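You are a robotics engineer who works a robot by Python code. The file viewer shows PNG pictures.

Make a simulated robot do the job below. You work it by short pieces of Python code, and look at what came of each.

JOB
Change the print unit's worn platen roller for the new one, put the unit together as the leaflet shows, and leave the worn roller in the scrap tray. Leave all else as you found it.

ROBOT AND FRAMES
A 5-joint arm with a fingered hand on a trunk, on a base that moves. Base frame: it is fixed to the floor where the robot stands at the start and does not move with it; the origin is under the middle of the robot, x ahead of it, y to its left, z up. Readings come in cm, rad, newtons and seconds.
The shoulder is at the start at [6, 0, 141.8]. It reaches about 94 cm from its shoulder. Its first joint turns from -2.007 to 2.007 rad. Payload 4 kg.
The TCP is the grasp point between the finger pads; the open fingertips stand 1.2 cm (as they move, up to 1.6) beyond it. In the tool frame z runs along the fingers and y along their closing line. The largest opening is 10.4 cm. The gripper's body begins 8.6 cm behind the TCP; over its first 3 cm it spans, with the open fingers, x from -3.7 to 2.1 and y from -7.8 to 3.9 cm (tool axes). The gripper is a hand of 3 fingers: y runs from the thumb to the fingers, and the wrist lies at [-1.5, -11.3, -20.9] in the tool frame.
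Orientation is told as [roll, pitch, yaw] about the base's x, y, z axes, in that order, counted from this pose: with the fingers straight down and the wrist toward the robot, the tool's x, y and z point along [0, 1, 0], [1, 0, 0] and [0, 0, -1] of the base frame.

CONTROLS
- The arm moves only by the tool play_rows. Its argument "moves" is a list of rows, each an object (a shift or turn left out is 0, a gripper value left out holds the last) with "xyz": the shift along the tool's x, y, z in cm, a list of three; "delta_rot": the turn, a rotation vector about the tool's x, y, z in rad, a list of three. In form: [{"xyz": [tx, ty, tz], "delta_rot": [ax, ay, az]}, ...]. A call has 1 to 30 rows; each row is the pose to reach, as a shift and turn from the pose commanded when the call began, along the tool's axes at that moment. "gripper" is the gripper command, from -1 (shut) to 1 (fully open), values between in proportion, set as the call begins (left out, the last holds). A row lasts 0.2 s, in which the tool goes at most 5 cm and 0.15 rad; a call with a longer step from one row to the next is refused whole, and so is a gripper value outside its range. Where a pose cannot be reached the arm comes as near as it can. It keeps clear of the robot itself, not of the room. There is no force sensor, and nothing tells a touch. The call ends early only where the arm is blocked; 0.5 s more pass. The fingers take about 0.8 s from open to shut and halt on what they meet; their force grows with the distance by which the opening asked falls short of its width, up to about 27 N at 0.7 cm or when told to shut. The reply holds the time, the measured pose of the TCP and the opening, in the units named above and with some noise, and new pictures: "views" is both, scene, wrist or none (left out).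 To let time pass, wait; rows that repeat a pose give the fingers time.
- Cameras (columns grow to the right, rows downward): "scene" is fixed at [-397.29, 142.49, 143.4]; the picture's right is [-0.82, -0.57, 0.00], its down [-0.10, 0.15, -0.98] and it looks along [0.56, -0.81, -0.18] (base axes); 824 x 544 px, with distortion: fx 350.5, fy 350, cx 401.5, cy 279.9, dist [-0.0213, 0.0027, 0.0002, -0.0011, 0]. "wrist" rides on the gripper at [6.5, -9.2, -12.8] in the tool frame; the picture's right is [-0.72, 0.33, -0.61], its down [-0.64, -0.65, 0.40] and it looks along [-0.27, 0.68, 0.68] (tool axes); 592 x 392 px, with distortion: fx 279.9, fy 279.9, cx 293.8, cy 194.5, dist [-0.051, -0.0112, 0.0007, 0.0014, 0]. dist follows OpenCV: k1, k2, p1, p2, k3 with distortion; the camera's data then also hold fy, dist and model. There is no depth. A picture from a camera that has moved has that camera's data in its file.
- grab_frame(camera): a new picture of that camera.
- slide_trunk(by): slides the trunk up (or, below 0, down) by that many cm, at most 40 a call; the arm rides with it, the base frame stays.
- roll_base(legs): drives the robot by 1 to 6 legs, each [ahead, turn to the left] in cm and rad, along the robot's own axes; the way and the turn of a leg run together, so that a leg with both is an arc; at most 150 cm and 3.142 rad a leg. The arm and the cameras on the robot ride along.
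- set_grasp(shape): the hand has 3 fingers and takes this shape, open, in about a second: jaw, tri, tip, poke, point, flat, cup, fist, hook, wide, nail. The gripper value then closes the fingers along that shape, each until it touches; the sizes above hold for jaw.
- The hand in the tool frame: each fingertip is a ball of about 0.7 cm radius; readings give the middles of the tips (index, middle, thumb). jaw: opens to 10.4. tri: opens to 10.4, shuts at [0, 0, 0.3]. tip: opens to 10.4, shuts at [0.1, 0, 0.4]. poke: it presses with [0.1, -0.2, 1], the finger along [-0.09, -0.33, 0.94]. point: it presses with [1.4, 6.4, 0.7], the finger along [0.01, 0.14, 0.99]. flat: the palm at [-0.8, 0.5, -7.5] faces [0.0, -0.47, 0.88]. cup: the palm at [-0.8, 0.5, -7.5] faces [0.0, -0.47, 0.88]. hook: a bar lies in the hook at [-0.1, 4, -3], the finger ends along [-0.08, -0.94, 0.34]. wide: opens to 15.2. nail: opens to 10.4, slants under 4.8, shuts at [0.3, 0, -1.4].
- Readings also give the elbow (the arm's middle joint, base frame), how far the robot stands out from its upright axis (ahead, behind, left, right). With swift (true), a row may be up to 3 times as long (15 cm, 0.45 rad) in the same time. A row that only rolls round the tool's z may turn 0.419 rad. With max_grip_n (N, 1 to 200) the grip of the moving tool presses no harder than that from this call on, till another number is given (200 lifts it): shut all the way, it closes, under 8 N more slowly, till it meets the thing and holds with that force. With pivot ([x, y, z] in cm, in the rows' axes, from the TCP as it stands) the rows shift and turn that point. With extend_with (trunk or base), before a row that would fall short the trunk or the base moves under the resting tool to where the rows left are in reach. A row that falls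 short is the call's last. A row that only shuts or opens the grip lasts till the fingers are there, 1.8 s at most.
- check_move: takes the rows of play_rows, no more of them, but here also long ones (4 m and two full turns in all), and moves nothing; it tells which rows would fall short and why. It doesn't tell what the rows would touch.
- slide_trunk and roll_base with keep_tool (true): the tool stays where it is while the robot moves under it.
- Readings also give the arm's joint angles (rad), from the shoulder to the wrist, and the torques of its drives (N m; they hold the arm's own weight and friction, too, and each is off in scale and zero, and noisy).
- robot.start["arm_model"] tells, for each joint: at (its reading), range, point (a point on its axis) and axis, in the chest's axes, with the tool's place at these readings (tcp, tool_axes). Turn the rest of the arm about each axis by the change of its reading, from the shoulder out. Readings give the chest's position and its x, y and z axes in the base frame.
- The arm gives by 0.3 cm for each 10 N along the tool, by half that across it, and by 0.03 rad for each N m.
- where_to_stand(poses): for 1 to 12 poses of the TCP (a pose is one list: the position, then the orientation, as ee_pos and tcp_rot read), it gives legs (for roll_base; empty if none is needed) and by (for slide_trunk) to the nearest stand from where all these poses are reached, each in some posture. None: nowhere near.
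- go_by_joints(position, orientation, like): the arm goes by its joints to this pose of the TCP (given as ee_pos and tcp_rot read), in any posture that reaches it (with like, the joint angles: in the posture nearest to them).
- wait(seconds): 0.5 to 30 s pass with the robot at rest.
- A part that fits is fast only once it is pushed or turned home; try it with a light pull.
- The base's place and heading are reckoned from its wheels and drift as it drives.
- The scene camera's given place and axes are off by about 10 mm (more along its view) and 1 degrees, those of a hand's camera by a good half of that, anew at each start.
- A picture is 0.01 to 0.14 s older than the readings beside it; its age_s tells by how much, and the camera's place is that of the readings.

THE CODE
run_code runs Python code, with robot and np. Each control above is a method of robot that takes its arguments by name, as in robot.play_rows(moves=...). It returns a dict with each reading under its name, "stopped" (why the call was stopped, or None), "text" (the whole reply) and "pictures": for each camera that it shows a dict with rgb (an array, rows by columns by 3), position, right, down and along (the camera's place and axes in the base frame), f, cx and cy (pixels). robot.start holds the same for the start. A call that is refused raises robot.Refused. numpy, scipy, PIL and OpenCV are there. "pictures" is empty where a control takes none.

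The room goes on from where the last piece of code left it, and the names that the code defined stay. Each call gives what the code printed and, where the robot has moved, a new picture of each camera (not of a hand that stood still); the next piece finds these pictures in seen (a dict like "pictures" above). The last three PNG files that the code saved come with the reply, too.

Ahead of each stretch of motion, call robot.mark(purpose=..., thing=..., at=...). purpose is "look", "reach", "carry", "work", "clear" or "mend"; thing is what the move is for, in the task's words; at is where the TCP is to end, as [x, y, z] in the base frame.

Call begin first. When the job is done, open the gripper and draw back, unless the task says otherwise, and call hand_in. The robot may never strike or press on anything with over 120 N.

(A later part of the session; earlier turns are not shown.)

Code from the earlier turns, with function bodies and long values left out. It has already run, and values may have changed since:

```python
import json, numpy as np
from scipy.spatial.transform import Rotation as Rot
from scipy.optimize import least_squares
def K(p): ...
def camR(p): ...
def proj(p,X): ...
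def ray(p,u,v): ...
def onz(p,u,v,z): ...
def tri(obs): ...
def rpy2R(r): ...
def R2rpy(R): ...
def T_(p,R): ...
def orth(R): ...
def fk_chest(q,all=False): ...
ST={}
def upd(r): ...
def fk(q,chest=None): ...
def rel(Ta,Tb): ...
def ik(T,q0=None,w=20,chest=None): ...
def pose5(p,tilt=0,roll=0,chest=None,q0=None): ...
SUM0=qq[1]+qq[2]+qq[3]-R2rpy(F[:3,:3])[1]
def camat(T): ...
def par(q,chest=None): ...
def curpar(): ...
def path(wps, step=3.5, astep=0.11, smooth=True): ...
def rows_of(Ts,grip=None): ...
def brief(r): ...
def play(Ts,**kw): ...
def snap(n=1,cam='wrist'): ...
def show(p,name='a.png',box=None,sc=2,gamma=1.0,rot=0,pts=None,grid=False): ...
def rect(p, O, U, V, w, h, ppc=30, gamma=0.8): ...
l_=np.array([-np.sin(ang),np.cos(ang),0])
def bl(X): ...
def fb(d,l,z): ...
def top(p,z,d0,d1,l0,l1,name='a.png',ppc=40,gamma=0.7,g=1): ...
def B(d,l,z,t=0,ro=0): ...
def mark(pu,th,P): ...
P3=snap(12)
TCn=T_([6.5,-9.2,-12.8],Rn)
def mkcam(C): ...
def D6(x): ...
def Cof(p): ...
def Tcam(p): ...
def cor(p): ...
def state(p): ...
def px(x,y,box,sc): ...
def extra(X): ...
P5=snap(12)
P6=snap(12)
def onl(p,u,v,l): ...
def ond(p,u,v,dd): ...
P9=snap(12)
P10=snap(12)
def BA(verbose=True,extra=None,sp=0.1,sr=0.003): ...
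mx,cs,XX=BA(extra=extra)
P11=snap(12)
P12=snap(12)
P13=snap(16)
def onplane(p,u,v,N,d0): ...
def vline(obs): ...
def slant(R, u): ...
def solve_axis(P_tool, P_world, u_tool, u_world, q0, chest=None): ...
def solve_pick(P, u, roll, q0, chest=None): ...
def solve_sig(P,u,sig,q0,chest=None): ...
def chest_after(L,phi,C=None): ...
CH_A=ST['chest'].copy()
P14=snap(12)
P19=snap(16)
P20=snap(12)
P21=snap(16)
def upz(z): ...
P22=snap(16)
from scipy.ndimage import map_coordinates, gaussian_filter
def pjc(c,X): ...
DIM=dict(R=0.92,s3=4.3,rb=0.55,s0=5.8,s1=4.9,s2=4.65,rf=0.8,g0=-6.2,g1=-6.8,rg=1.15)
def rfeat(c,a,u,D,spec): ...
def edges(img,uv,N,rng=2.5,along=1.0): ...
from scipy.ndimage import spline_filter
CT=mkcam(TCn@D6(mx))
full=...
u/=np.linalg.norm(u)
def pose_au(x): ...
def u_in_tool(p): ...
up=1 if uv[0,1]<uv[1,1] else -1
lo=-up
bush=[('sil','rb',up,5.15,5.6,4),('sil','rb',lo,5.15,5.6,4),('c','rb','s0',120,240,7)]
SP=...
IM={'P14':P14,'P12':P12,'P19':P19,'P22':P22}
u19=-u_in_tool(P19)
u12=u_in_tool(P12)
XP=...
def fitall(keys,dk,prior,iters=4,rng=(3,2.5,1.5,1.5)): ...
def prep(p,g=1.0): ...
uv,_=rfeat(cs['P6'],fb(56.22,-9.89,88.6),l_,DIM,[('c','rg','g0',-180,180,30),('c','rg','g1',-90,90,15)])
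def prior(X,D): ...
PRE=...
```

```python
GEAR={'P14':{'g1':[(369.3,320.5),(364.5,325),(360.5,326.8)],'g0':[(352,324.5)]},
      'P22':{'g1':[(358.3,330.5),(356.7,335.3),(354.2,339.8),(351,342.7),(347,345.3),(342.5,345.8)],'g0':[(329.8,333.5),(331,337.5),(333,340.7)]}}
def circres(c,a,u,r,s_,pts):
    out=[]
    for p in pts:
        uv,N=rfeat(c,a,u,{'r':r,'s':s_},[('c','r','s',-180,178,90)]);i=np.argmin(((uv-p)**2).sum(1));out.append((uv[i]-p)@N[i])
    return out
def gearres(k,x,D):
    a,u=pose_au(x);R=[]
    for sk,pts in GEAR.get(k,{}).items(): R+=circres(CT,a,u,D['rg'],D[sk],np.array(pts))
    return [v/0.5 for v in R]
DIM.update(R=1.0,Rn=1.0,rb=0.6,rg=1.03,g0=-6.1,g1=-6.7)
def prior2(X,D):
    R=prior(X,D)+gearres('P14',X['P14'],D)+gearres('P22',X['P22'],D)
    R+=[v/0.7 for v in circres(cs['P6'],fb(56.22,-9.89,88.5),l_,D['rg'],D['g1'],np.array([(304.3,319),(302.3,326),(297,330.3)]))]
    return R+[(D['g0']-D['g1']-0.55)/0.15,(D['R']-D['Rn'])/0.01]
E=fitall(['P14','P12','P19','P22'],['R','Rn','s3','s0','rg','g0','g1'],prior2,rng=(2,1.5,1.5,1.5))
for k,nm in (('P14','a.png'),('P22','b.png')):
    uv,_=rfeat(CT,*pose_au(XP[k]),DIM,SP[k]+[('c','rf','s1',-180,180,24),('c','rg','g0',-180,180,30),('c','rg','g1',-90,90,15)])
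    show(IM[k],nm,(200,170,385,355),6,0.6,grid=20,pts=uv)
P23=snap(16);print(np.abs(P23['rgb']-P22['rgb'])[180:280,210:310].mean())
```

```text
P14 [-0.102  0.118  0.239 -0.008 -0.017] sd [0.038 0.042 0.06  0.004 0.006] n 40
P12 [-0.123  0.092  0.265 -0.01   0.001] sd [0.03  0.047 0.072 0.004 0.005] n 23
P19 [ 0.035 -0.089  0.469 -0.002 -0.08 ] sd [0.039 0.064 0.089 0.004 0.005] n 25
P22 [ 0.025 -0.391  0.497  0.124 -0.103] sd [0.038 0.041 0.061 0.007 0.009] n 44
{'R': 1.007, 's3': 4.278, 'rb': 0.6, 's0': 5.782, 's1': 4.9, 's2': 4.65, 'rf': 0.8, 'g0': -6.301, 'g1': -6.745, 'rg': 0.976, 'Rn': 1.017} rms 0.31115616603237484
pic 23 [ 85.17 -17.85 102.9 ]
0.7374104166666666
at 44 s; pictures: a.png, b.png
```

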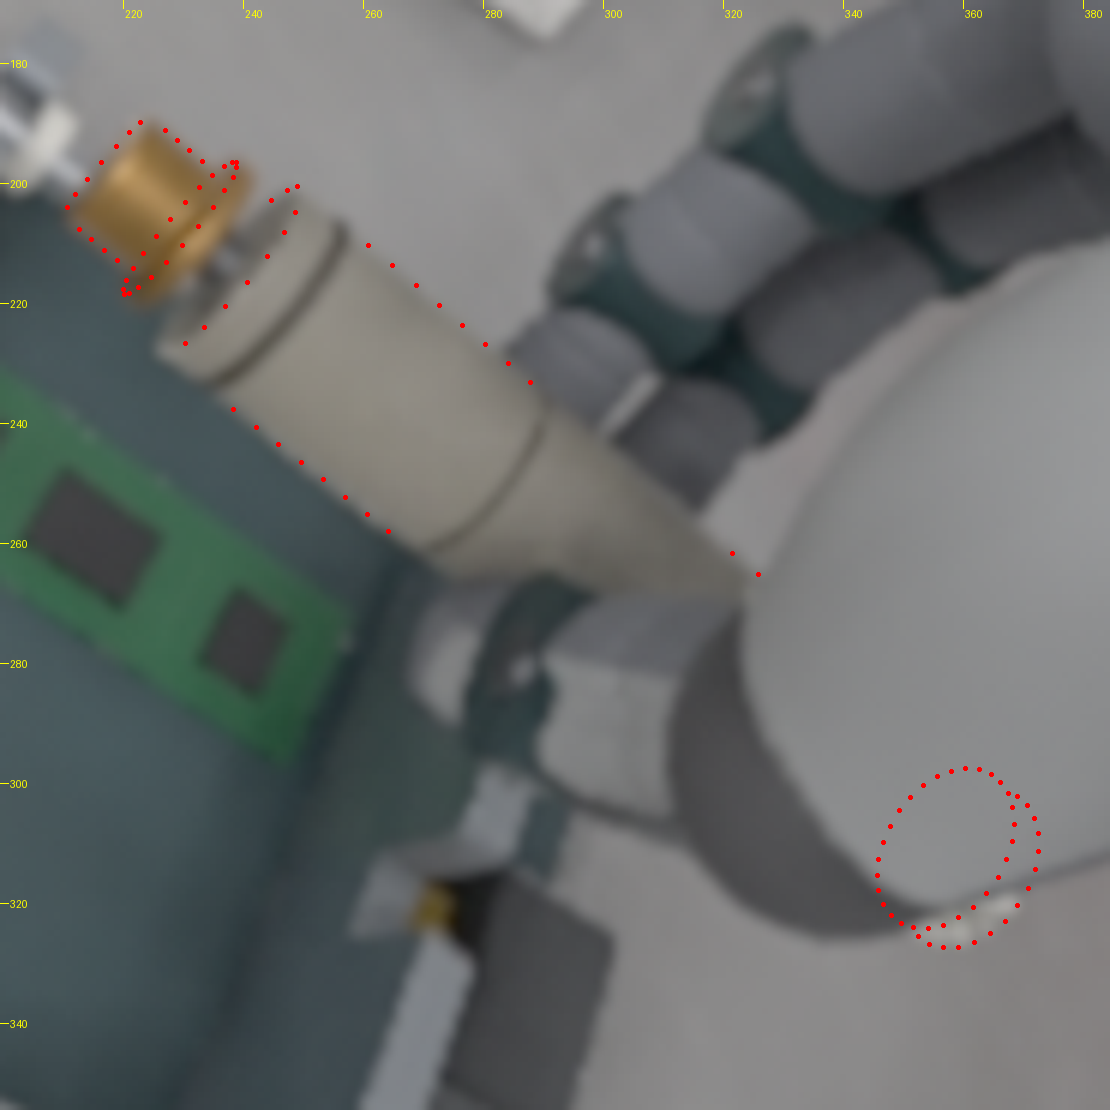

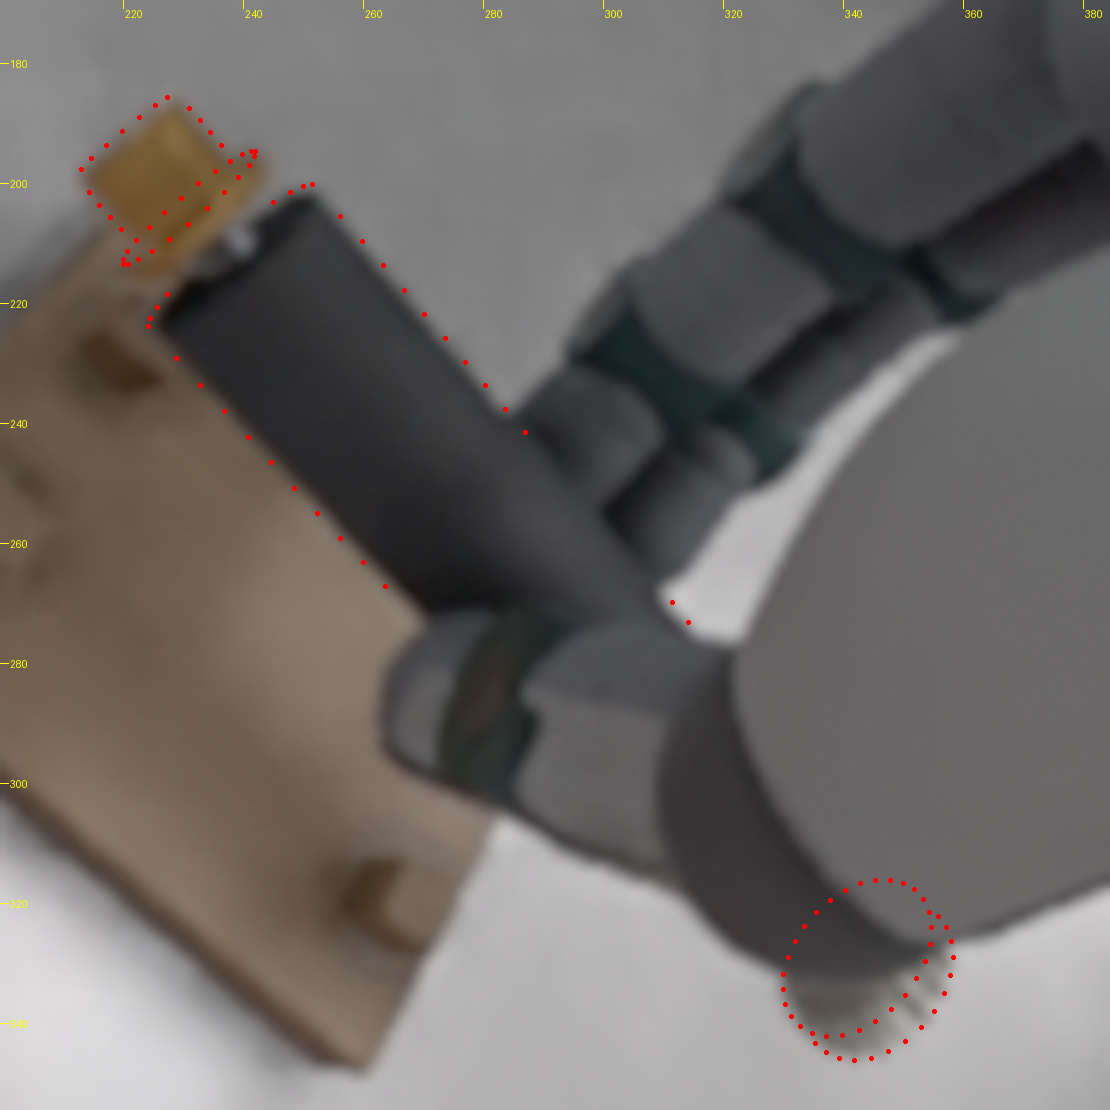

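```python
a_h,u_h=pose_au(XP['P22'])
qA=solve_axis(a_h,fb(56.22,-9.89,96),u_h,l_,np.array([-0.91,1.15,2.07,-0.72,0.]),CH_A);print(qA,par(qA,CH_A),slant(fk(qA,CH_A)[:3,:3],l_))
qA=np.array([-0.915,1.13,2.085,-0.72,qA[4]]);pe=par(qA);print(pe,bl(pe[:3]))
p0=curpar();print(p0)
m1=p0.copy();m1[2]=93;m1[3:]=p0[3:]*0.93+pe[3:]*0.07
m2=0.5*(p0+pe);m2[2]=96.5
Ts=path([m1,m2,pe],step=3,astep=0.125);print(len(Ts));print(robot.check_move(moves=rows_of(Ts[:30]))['text'])
print(min(min((T@np.r_[a_h+s_*u_h,1])[2] for s_ in (-6.7,5.8)) for T in Ts[2:]))
```

```text
short [-0.014  0.028  0.     0.043  0.019  0.064]
[-0.927  1.91   0.215  1.702 -0.154] [55.736 14.647 95.741 -1.332 -0.154] (np.float64(74.91092105229974), np.float64(-5.709188994903546), np.float64(7.152987415642047))
[ 84.479 -13.568  96.241   0.001  -0.154] [ 71.246 -47.379  96.241]
[ 74.655 -14.716  90.     -1.236   2.99 ]
27
every row is in reach
fingertips at the last pose, as now bent (base frame): [[85.4, -13.0, 95.7], [85.7, -14.3, 95.9], [82.7, -14.2, 95.9]]
92.13615288331687
at 44 s; pictures: scene, wrist
```

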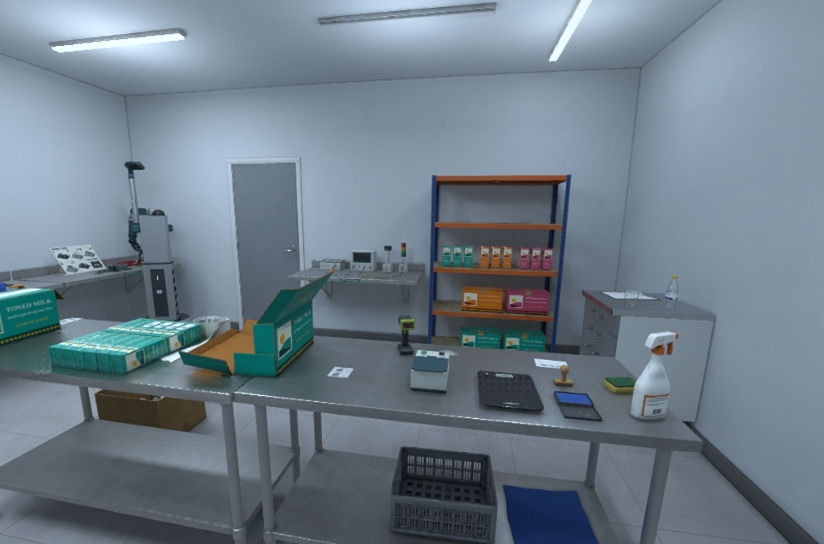

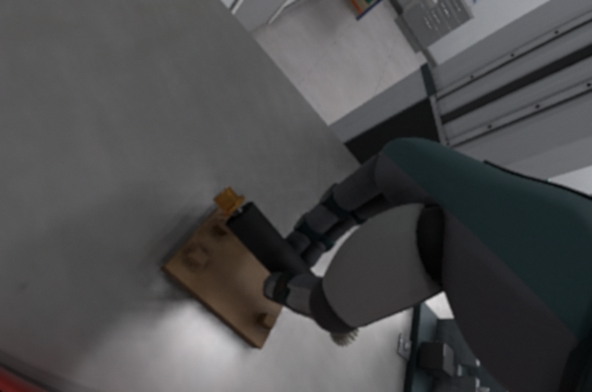

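```python
mark('carry','new platen roller (to the print unit)',fb(56.2,-9.9,89))
r=play(Ts)
P24=snap(16);state(P24)
uv,_=rfeat(CT,*pose_au(XP['P22']),DIM,SP['P22']+[('c','rf','s1',-180,180,24),('c','rg','g0',-180,180,30),('c','rg','g1',-90,90,15)])
show(P24,'a.png',(200,170,385,355),7,0.6,grid=20,pts=uv)
```

```text
t 49.5 pos [84.4, -13.43, 96.15] rot [-0.089, 0.007, 0.344] w 1.03 q [-0.92, 1.133, 0.0, 2.086, 0.0, -0.719, -0.15] tau [0.14, -14.89, -0.79, -0.65, -0.09, -0.74, 0.18] stopped None
err base [-0.079  0.138 -0.091] rot [0.002 0.004 0.001]
pic 24 [ 72.99  -9.36 108.53]
cmd [ 71.246 -47.379  96.241] [-0.093  0.005  0.345] 
ee  [ 71.231 -47.221  96.15 ] [-0.089  0.007  0.344] 
cam [ 71.044 -47.163  96.358] [-0.092  0.002  0.345] 
fk  [ 71.196 -47.021  96.107] chest [36.6, -20.37, 141.82] tips [[0.2, 1.02, 0.33], [-1.32, 1.08, 0.35], [-0.35, -1.8, 0.31]]
at 49 s; pictures: scene, wrist, a.png
```

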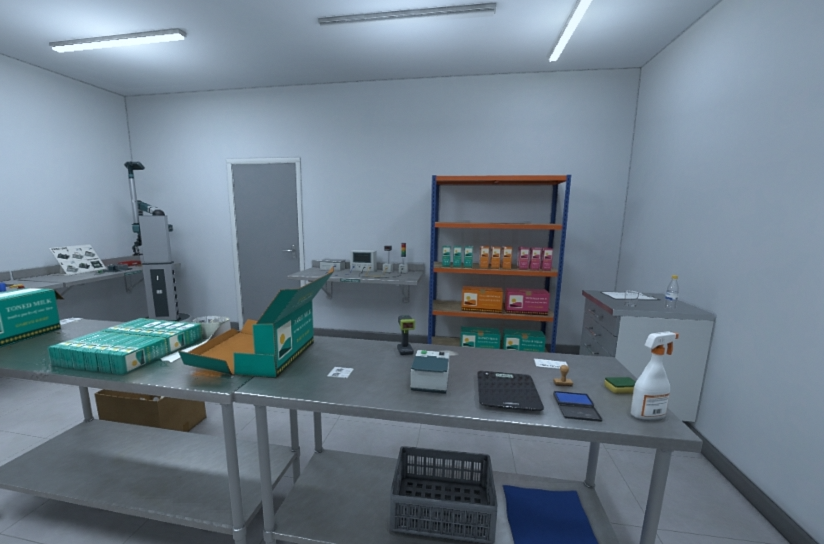

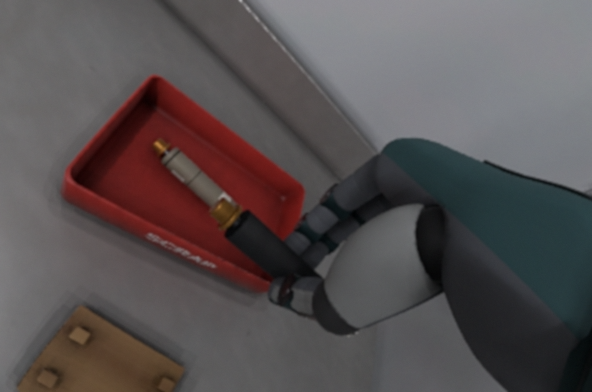

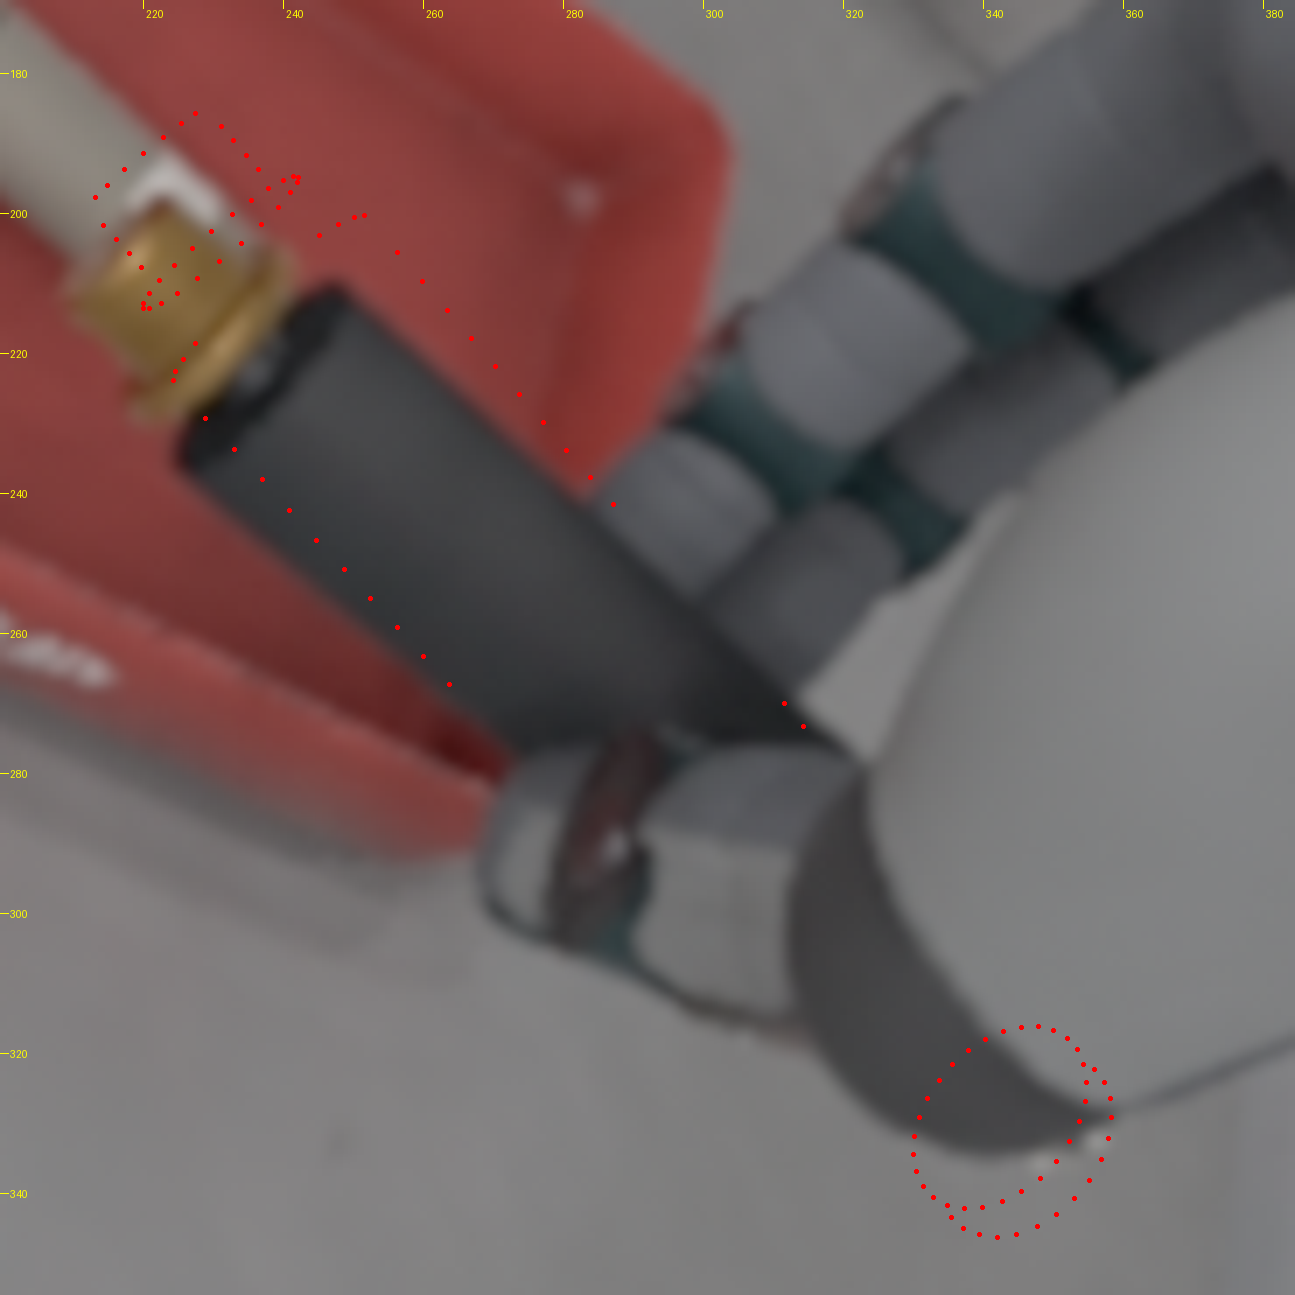

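```python
def fit1(key,p,x0,spec,gear=None,tips=None,rng=(3,2.5,1.5,1.5),name='a.png'):
    IM[key]=p;PRE[key]=prep(p,2.2);XP[key]=np.array(x0,float);SP[key]=spec
    if gear: GEAR[key]=gear
    def pr(X,D):
        R=gearres(key,X[key],D)
        if tips is not None:
            a,u=pose_au(X[key]);t=np.array(tips)
            def dist(q): w=q-a;return np.linalg.norm(w-(w@u)*u)
            R+=[(0.5*(dist(t[0])+dist(t[1]))-dist(t[2]))/0.2]
        return R
    fitall([key],[],pr,rng=rng)
    uv,_=rfeat(CT,*pose_au(XP[key]),DIM,spec+[('c','rf','s1',-180,180,24),('c','rg','g0',-180,180,30),('c','rg','g1',-90,90,15)])
    show(p,name,(200,170,385,355),7,0.6,grid=20,pts=uv)
    a,u=pose_au(XP[key]);print('a.u',0.6*u[1]+0.8*u[2])
show(P24,'b.png',(325,310,385,350),16,0.7,grid=10)
spec=[('sil','Rn',up,1.0,3.9,10),('sil','Rn',up,-2.1,-1.7,2),('sil','Rn',lo,0.8,3.9,10),('c','Rn','s3',up*95,up*130,3),('c','Rn','s3',lo*95,lo*130,3)]+bush
fit1('P24',P24,[-0.2,-0.4,0.4,0.0,-0.08],spec,tips=r['fingertips'],rng=(4,3,1.5,1.5))
```

```text
P24 [-0.233 -0.484  0.442  0.001 -0.086] sd [0.011 0.055 0.077 0.019 0.027] n 42
{'R': 1.007, 's3': 4.278, 'rb': 0.6, 's0': 5.782, 's1': 4.9, 's2': 4.65, 'rf': 0.8, 'g0': -6.301, 'g1': -6.745, 'rg': 0.976, 'Rn': 1.017} rms 0.2396036522217071
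a.u -0.06770841733108125
at 49 s; pictures: b.png, a.png
```

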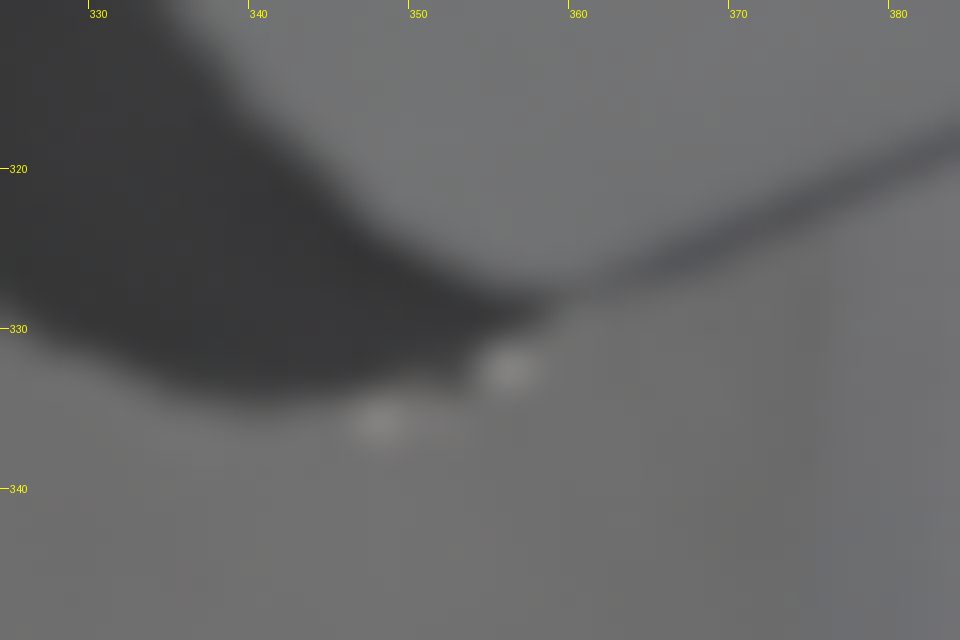

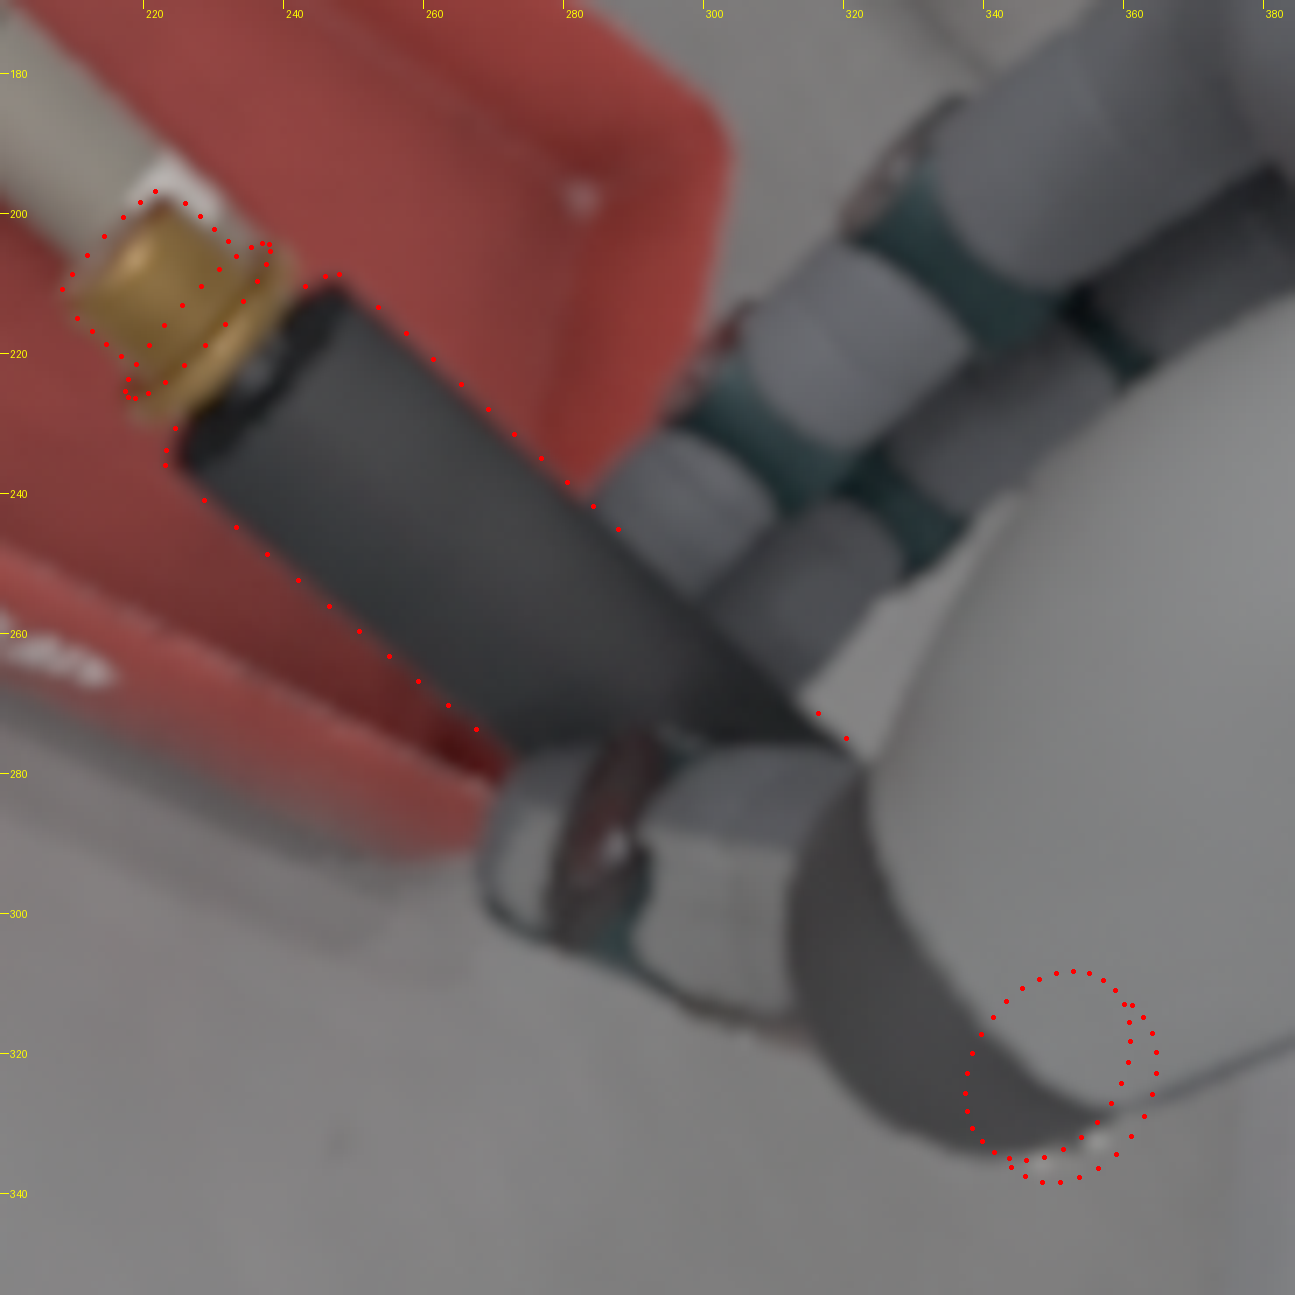

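```python
fit1('P24',P24,XP['P24'],spec,gear={'g1':[(358,333.5),(353.8,336.3),(349.5,337.5)]},tips=r['fingertips'],rng=(2,1.5,1.5,1.5))
a_h,u_h=pose_au(XP['P24'])
def solve_place(a_h,P,u_h,u_w,sig,q0,chest=None,wu=30):
    def f(q):
        F=fk(q,chest);return np.r_[30*(F[:3,:3]@a_h+F[:3,3]-P),wu*(F[:3,:3]@u_h-u_w),10*(SUM0-q[1]-q[2]-q[3]-sig)]
    r=least_squares(f,q0,xtol=1e-12,ftol=1e-12);F=fk(r.x,chest);return r.x,bl(F[:3,:3]@u_h)
Trest=Tcam(P9);Tseat=Tcam(P5);print(bl(Trest[:3,3]),bl(Tseat[:3,3]),R2rpy(Trest[:3,:3]),R2rpy(Tseat[:3,:3]))
q00=np.array([-0.8,1.3,1.9,-0.75,0.])
def evalbase(L,phi):
    C=chest_after(L,phi)
    q,uw=solve_place(a_h,fb(56.22,-9.89,88.5),u_h,l_,0,q00,C)
    q1=solve_sig(Trest[:3,3],Trest[:3,0],0,q00+[-0.5,0,0,0,0],C);q2=solve_sig(Tseat[:3,3],Tseat[:3,0],0,q00,C)
    return C,q,uw,q1,q2
def f(x):
    C,q,uw,q1,q2=evalbase(*x);return [uw[0]*100,uw[2]*100,(q1[4]-q2[4])*100]
rr=least_squares(f,[-37,0.2],diff_step=1e-3);print(rr.x,rr.fun)
for x in (rr.x,(-36.5,0.2),(-36,0.15)):
    C,q,uw,q1,q2=evalbase(*x);print(x,'shoulder',bl((C@[6,0,0,1])[:3]),q,uw,q1,q2,'hand after',bl(fk(ST['q'],C)[:3,3]))
```

```text
P24 [-0.231 -0.464  0.47  -0.007 -0.097] sd [0.011 0.025 0.038 0.004 0.006] n 42
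{'R': 1.007, 's3': 4.278, 'rb': 0.6, 's0': 5.782, 's1': 4.9, 's2': 4.65, 'rf': 0.8, 'g0': -6.301, 'g1': -6.745, 'rg': 0.976, 'Rn': 1.017} rms 0.2360896491858008
a.u -0.08084218633924264
[52.695 12.231 86.05 ] [56.103 -9.698 92.069] [ 0.002 -0.004  0.906] [0.002 0.001 0.421]
[-39.044   0.044] [-0.  0. -0.]
[-39.044   0.044] shoulder [  9.946  -4.227 141.82 ] [-0.942  1.351  1.842 -0.697 -0.16 ] [-0.  1.  0.] [-1.424  1.436  1.801 -0.748 -0.165] [-0.939  1.26   1.94  -0.71  -0.165] hand after [ 53.979 -10.202  96.107]
(-36.5, 0.2) shoulder [  9.437  -7.428 141.82 ] [-0.85   1.357  1.843 -0.723 -0.106] [-0.022  0.999  0.031] [-1.323  1.438  1.751 -0.695 -0.096] [-0.846  1.26   1.932 -0.698 -0.085] hand after [53.864 -6.488 96.107]
(-36, 0.15) shoulder [ 10.213  -7.546 141.82 ] [-0.902  1.357  1.865 -0.745 -0.105] [-0.022  0.999  0.031] [-1.381  1.437  1.77  -0.713 -0.086] [-0.897  1.259  1.955 -0.719 -0.084] hand after [54.632 -8.828 96.107]
at 49 s; pictures: a.png
```

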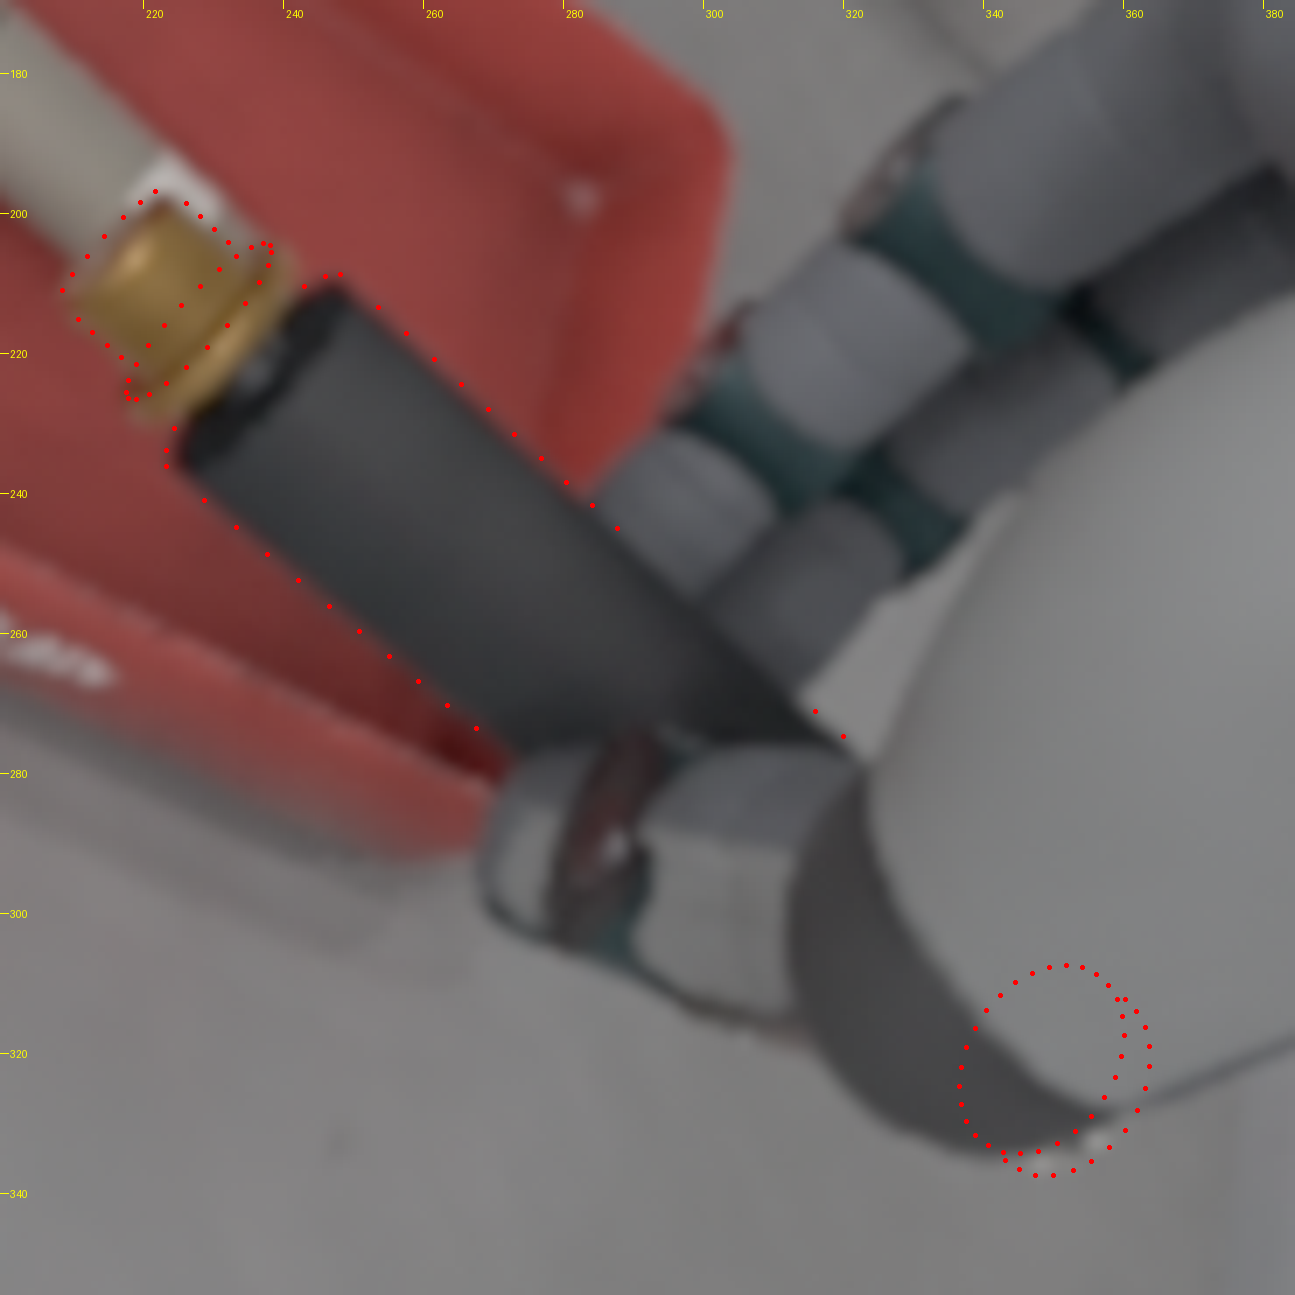

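```python
C,q,uw,q1,q2=evalbase(-38.0,0.07);print('shoulder',bl((C@[6,0,0,1])[:3]),q,uw,q1,q2,'hand after',bl(fk(ST['q'],C)[:3,3]))
mark('carry','new platen roller (to the print unit)',fk(ST['q'],C)[:3,3])
Tloc=np.linalg.inv(ST['chest'])@ST['cmd']
r=robot.roll_base(legs=[[-38.0,0.07]]);upd(r);print(r['text'])
ST['cmd']=ST['chest']@Tloc
print('shoulder',bl((ST['chest']@[6,0,0,1])[:3]))
P25=snap(16);state(P25)
uv,_=rfeat(CT,*pose_au(XP['P24']),DIM,spec+[('c','rg','g1',-90,90,15)])
show(P25,'a.png',(50,110,390,392),4.5,0.7,grid=20,pts=np.vstack([proj(cor(P25),list(XX.values())),uv]))
```

```text
shoulder [ 10.121  -5.313 141.82 ] [-0.937  1.353  1.854 -0.722 -0.142] [-0.007  1.     0.01 ] [-1.42   1.436  1.794 -0.739 -0.138] [-0.934  1.259  1.948 -0.716 -0.139] hand after [ 54.295 -10.14   96.107]
time: 52.2
ee_pos: [53.41, 13.46, 96.11]
tcp_rot: [-0.091, 0.008, 0.416]
grip_width: 1.03
shape: jaw
fingertips: [[0.2, 1.02, 0.33], [-1.32, 1.08, 0.35], [-0.35, -1.8, 0.31]]
joint angles: [-0.92, 1.133, 0.0, 2.084, 0.0, -0.719, -0.152]
joint torques: [0.27, -15.61, -0.86, -0.71, -0.09, -0.77, 0.08]
elbow: [41.99, 8.87, 152.78]
trunk travel left (down, up): [-93.1, 5.9]
robot x, y, heading: [6.12, 3.01, -0.624]
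stands out: [36.6, 28.6, 40.8, 32.6]
chest position: [6.3, 3.18, 141.83]
chest axes: [[0.8115, -0.5844, 0.0005], [0.5844, 0.8115, -0.0002], [-0.0003, 0.0005, 1.0]]
shoulder [ 10.029  -4.928 141.83 ]
pic 25 [ 41.81  16.8  108.42]
cmd [ 54.272 -10.153  96.251] [-0.093  0.005  0.414] 
ee  [54.183 -9.901 96.11 ] [-0.091  0.008  0.416] 
cam [54.105 -9.795 96.251] [-0.091  0.001  0.415] 
fk  [54.307 -9.822 96.14 ] chest [6.3, 3.18, 141.83] tips [[0.2, 1.02, 0.33], [-1.32, 1.08, 0.35], [-0.35, -1.8, 0.31]]
at 52 s; pictures: scene, wrist, a.png
```

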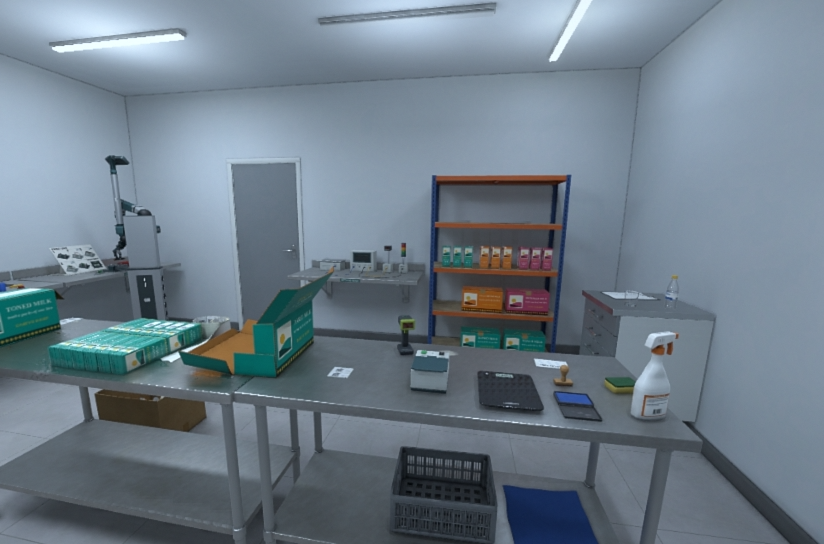

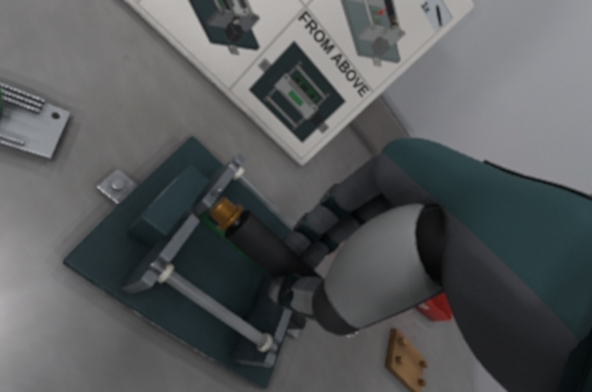

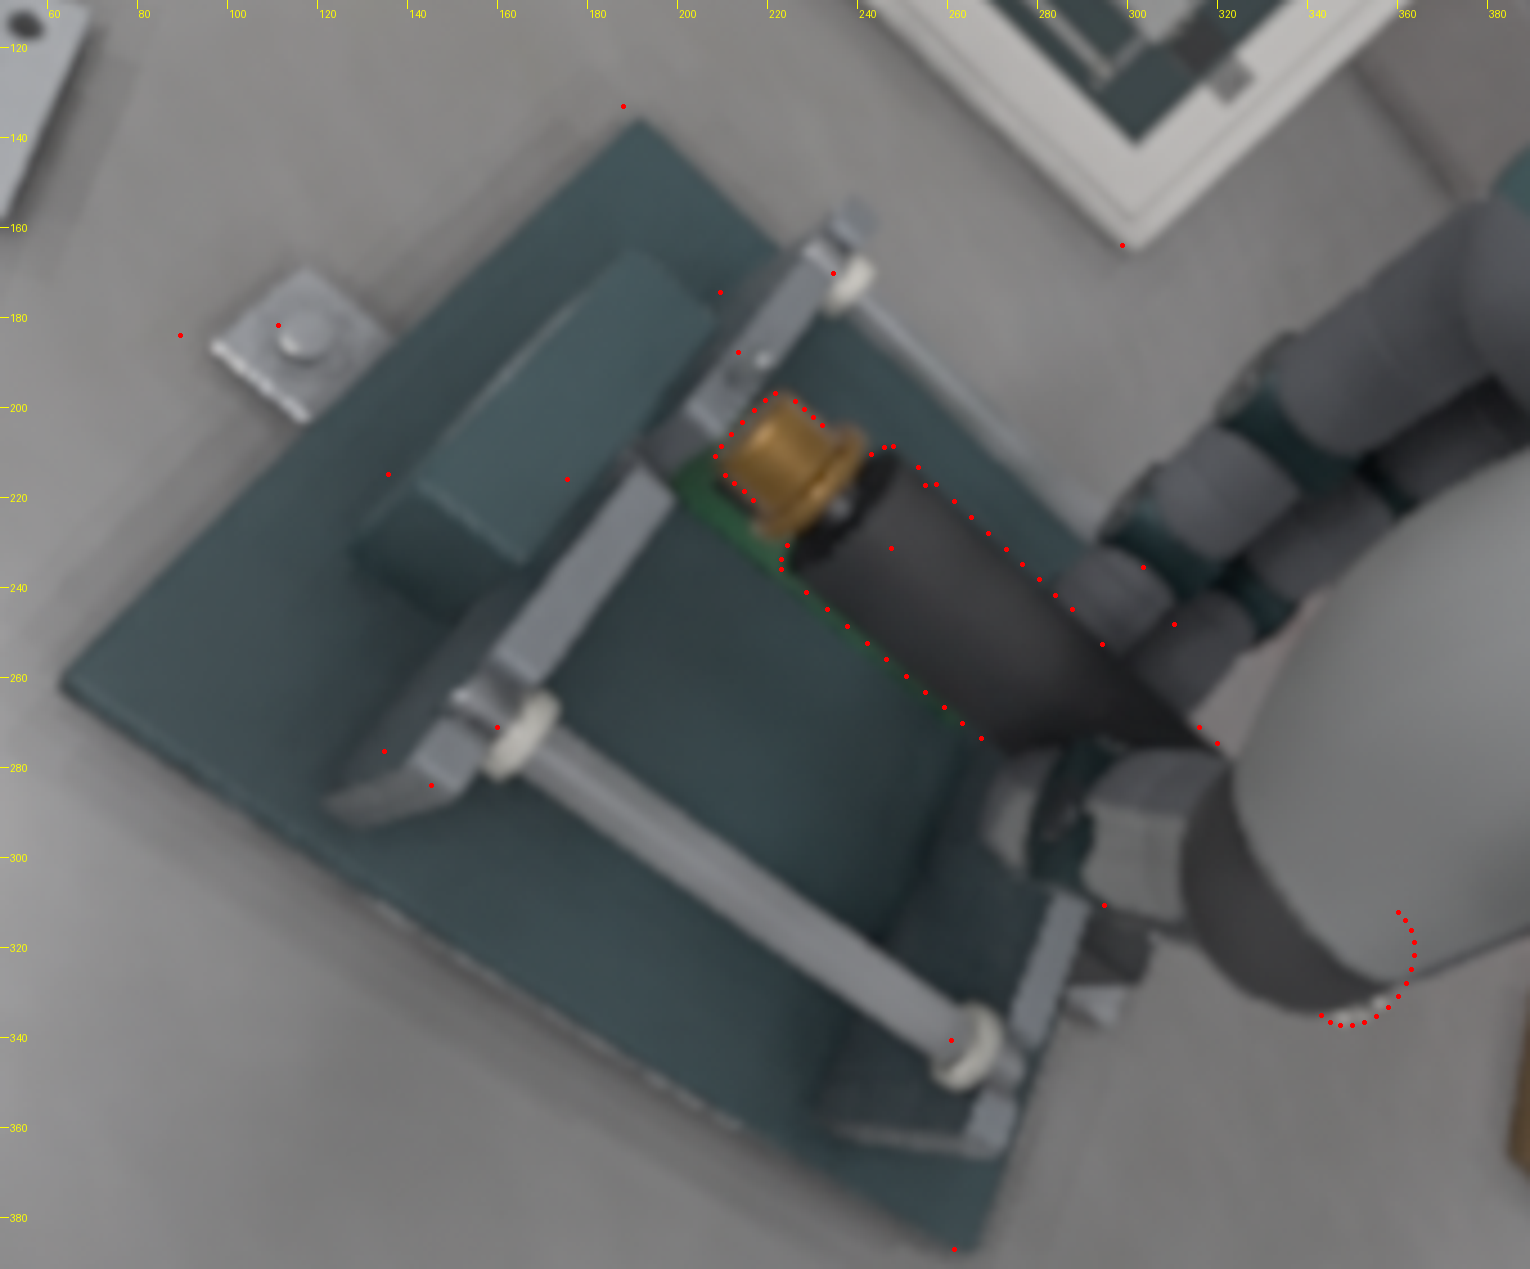

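```python
TCc=TCn@D6(mx)
UM=dict(li=-4.93,lo=-4.12,ri=-14.86,ro=-15.68,zw=89.78,sf=55.42,sb=56.98,d1=51.27,z1=89.38,d2=61.84,z2=89.45,rr=0.4,bl=0.13,bb=65.4,bf=49.42,zb=84.53,wf=50.0,cf=53.56,cz=88.5,yaw=0.0,slope=0.0)
def UF(M):
    c=fb(56.2,-9.9,0);Rz=Rot.from_euler('z',M['yaw']).as_matrix()
    return lambda d,l,z: c+Rz@(fb(d,l,z)-c)
def ufeat(c,M,skip=()):
    F=UF(M);P=[];Tn=[];tag=[]
    def seg(nm,A,B_,n):
        if nm in skip: return
        A=F(*A);B_=F(*B_)
        for t in np.linspace(0,1,n): P.append(A+(B_-A)*t);Tn.append((B_-A)/np.linalg.norm(B_-A));tag.append(nm)
    def cyl(nm,d,z,r,la,lb,n,sides=(1,-1)):
        if nm in skip: return
        a=F(d,0,z);u=F(d,1,z)-a;w=c['position']-a;p=w-(w@u)*u;Dd=np.linalg.norm(p);p/=Dd;b=np.cross(u,p)
        for sg in sides:
            for s_ in np.linspace(la,lb,n): P.append(a+s_*u+r*(r/Dd*p+sg*np.sqrt(1-(r/Dd)**2)*b));Tn.append(u);tag.append(nm)
    z=M['zw']
    seg('li_f',(52.4,M['li'],z),(55.0,M['li'],z),8);seg('li_b',(58.9,M['li'],z),(60.3,M['li'],z),4)
    seg('lo_f',(52.2,M['lo'],z),(55.0,M['lo'],z),8);seg('lo_b',(58.9,M['lo'],z),(60.8,M['lo'],z),4)
    seg('ri',(52.2,M['ri'],z),(53.6,M['ri'],z),6);seg('ro',(52.2,M['ro'],z),(53.6,M['ro'],z),6)
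    seg('sf',(M['sf'],-4.35,z),(M['sf'],-4.7,z),3)
    cyl('rod1',M['d1'],M['z1'],M['rr'],-6.2,-13.2,10);cyl('rod2',M['d2'],M['z2'],M['rr'],-6.2,-8.8,5)
    seg('bl1',(49.9,M['bl'],M['zb']),(54.3,M['bl'],M['zb']),6);seg('bl2',(58.3,M['bl'],M['zb']),(64.8,M['bl'],M['zb']),8)
    seg('bb',(M['bb'],-0.3,M['zb']),(M['bb'],-2.6,M['zb']),5)
    P=np.array(P);uv=pjc(c,P);t=pjc(c,P+0.01*np.array(Tn))-uv;t/=np.linalg.norm(t,axis=1)[:,None]
    return uv,np.c_[-t[:,1],t[:,0]],tag
def pnp(p,obs,sp=0.5,sr=0.005):
    T0=Tcam(p)
    def f(x):
        c=mkcam(T0@D6(x)@TCc);return np.r_[((pjc(c,[XX[k] for k in obs])-np.array(list(obs.values())))/0.6).ravel(),x[:3]/sp,x[3:]/sr]
    r=least_squares(f,np.zeros(6));print('pnp',r.x,np.abs(r.fun).max());return r.x
b=(50,110)
UV={}   # key: [picture, pose correction, prior sigma, skip]
UV['P25']=[P25,pnp(P25,{k:px(x,y,b,4.5) for k,(x,y) in {'bBL':(640,116),'screwL':(305,335),'colFL':(521,735),'colBL':(849,285),'colFR':(967,1046),'leaf':(1137,253),'wFL':(408,762),'wFLi':(458,793),'cov':(416,485),'tabFL':(208,346)}.items()}),0.5,()]
for k,p,sk in (('P10',P10,('ri','ro','rod2')),('P11',P11,('sf','ri','ro')),('P12',P12,('sf','ri','ro')),('P13',P13,('li_b','lo_b')),('P14',P14,()),('P6',P6,('li_b','lo_b','rod2','sf')),('P3',P3,('sf','li_f','lo_f','bl1'))):
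    UV[k]=[p,np.zeros(6),0.1,sk]
for k in ('P10','P6','P3'):
    D=np.linalg.inv(Tcam(UV[k][0]))@Cof(cs[k])@np.linalg.inv(TCc);UV[k][1]=np.r_[D[:3,3],Rot.from_matrix(D[:3,:3]).as_rotvec()]
UPRE={}
def ucam(k,x=None): return mkcam(Tcam(UV[k][0])@D6(UV[k][1] if x is None else x)@TCc)
def uT(k): return Tcam(UV[k][0])@D6(UV[k][1])
UM0=dict(UM)
def ufit(keys,mk,rngs=(3,2,1.5,1.5)):
    for k in keys:
        if k not in UPRE: UPRE[k]=prep(UV[k][0],2.2)
    T0={k:Tcam(UV[k][0]) for k in keys}
    for rng in rngs:
        E={}
        for k in keys:
            uv,N,_=ufeat(ucam(k),UM,UV[k][3]);e,st=edges(UPRE[k],uv,N,rng);E[k]=(e,(st>3)&(uv[:,0]>3)&(uv[:,1]<388)&(uv[:,1]>3))
        def f(x):
            M=dict(UM,**dict(zip(mk,x[6*len(keys):])));R=[]
            for i,k in enumerate(keys):
                xi=x[6*i:6*i+6];uv,N,_=ufeat(mkcam(T0[k]@D6(xi)@TCc),M,UV[k][3]);R+=list(((uv-E[k][0])*N).sum(1)*E[k][1]/0.3)+list(xi[:3]/UV[k][2])+list(xi[3:]/0.004)
            return np.r_[R,[(M[m]-UM0[m])/(0.25 if m!='yaw' else 0.02) for m in mk]]
        r=least_squares(f,np.r_[np.concatenate([UV[k][1] for k in keys]),[UM[m] for m in mk]],loss='soft_l1')
        for i,k in enumerate(keys): UV[k][1]=r.x[6*i:6*i+6]
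        UM.update(dict(zip(mk,r.x[6*len(keys):])))
    sd=np.sqrt(np.diag(np.linalg.pinv(r.jac.T@r.jac)))
    for i,k in enumerate(keys):
        uv,N,tag=ufeat(ucam(k),UM,UV[k][3]);res=((uv-E[k][0])*N).sum(1)[E[k][1]]
        print(k,UV[k][1],'sd',sd[6*i:6*i+3],'tcp',bl(uT(k)[:3,3]),'n',E[k][1].sum(),'rms',res.std().round(2))
    if mk: print({m:round(float(v),3) for m,v in UM.items()})
ufit(list(UV),['li','lo','ri','ro','zw','sf','d1','z1','d2','z2','rr','bl','bb','zb','yaw'])
for k,nm in (('P25','a.png'),('P13','b.png'),('P12','c.png')):
    show(UV[k][0],nm,(50,100,390,392),4,0.7,pts=ufeat(ucam(k),UM,UV[k][3])[0])
```

```text
pnp [ 0.354 -0.078 -0.079  0.005  0.003 -0.004] 1.3004878548804775
P25 [ 0.334 -0.143 -0.089  0.001 -0.003 -0.003] sd [0.049 0.048 0.05 ] tcp [53.966 -9.453 96.309] n 81 rms 0.11
P10 [ 0.086  0.026  0.005 -0.     0.     0.001] sd [0.047 0.044 0.065] tcp [55.258 -9.602 95.294] n 65 rms 0.1
P11 [-0.058  0.049  0.021  0.001 -0.    -0.   ] sd [0.045 0.045 0.057] tcp [56.215 -9.868 88.647] n 71 rms 0.17
P12 [-0.07   0.057  0.046 -0.     0.    -0.   ] sd [0.045 0.045 0.057] tcp [56.228 -9.85  88.619] n 70 rms 0.17
P13 [ 0.056  0.013  0.011  0.001 -0.002 -0.   ] sd [0.044 0.043 0.046] tcp [55.947 -9.891 92.288] n 75 rms 0.16
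P14 [-0.006 -0.009 -0.119  0.001 -0.003 -0.   ] sd [0.044 0.045 0.049] tcp [ 57.274 -10.911  96.416] n 83 rms 0.29
P6 [ 0.018 -0.102  0.032  0.002 -0.002  0.   ] sd [0.045 0.043 0.048] tcp [56.12  -9.85  95.924] n 67 rms 0.09
P3 [-0.061 -0.042 -0.001 -0.    -0.004  0.001] sd [0.068 0.053 0.073] tcp [ 52.812 -16.14  101.179] n 56 rms 0.23
{'li': -4.885, 'lo': -4.125, 'ri': -14.807, 'ro': -15.581, 'zw': 90.066, 'sf': 55.398, 'sb': 56.98, 'd1': 51.22, 'z1': 89.382, 'd2': 62.413, 'z2': 88.774, 'rr': 0.39, 'bl': 0.046, 'bb': 65.211, 'bf': 49.42, 'zb': 84.857, 'wf': 50.0, 'cf': 53.56, 'cz': 88.5, 'yaw': 0.005, 'slope': 0.0}
at 52 s; pictures: a.png, b.png, c.png
```

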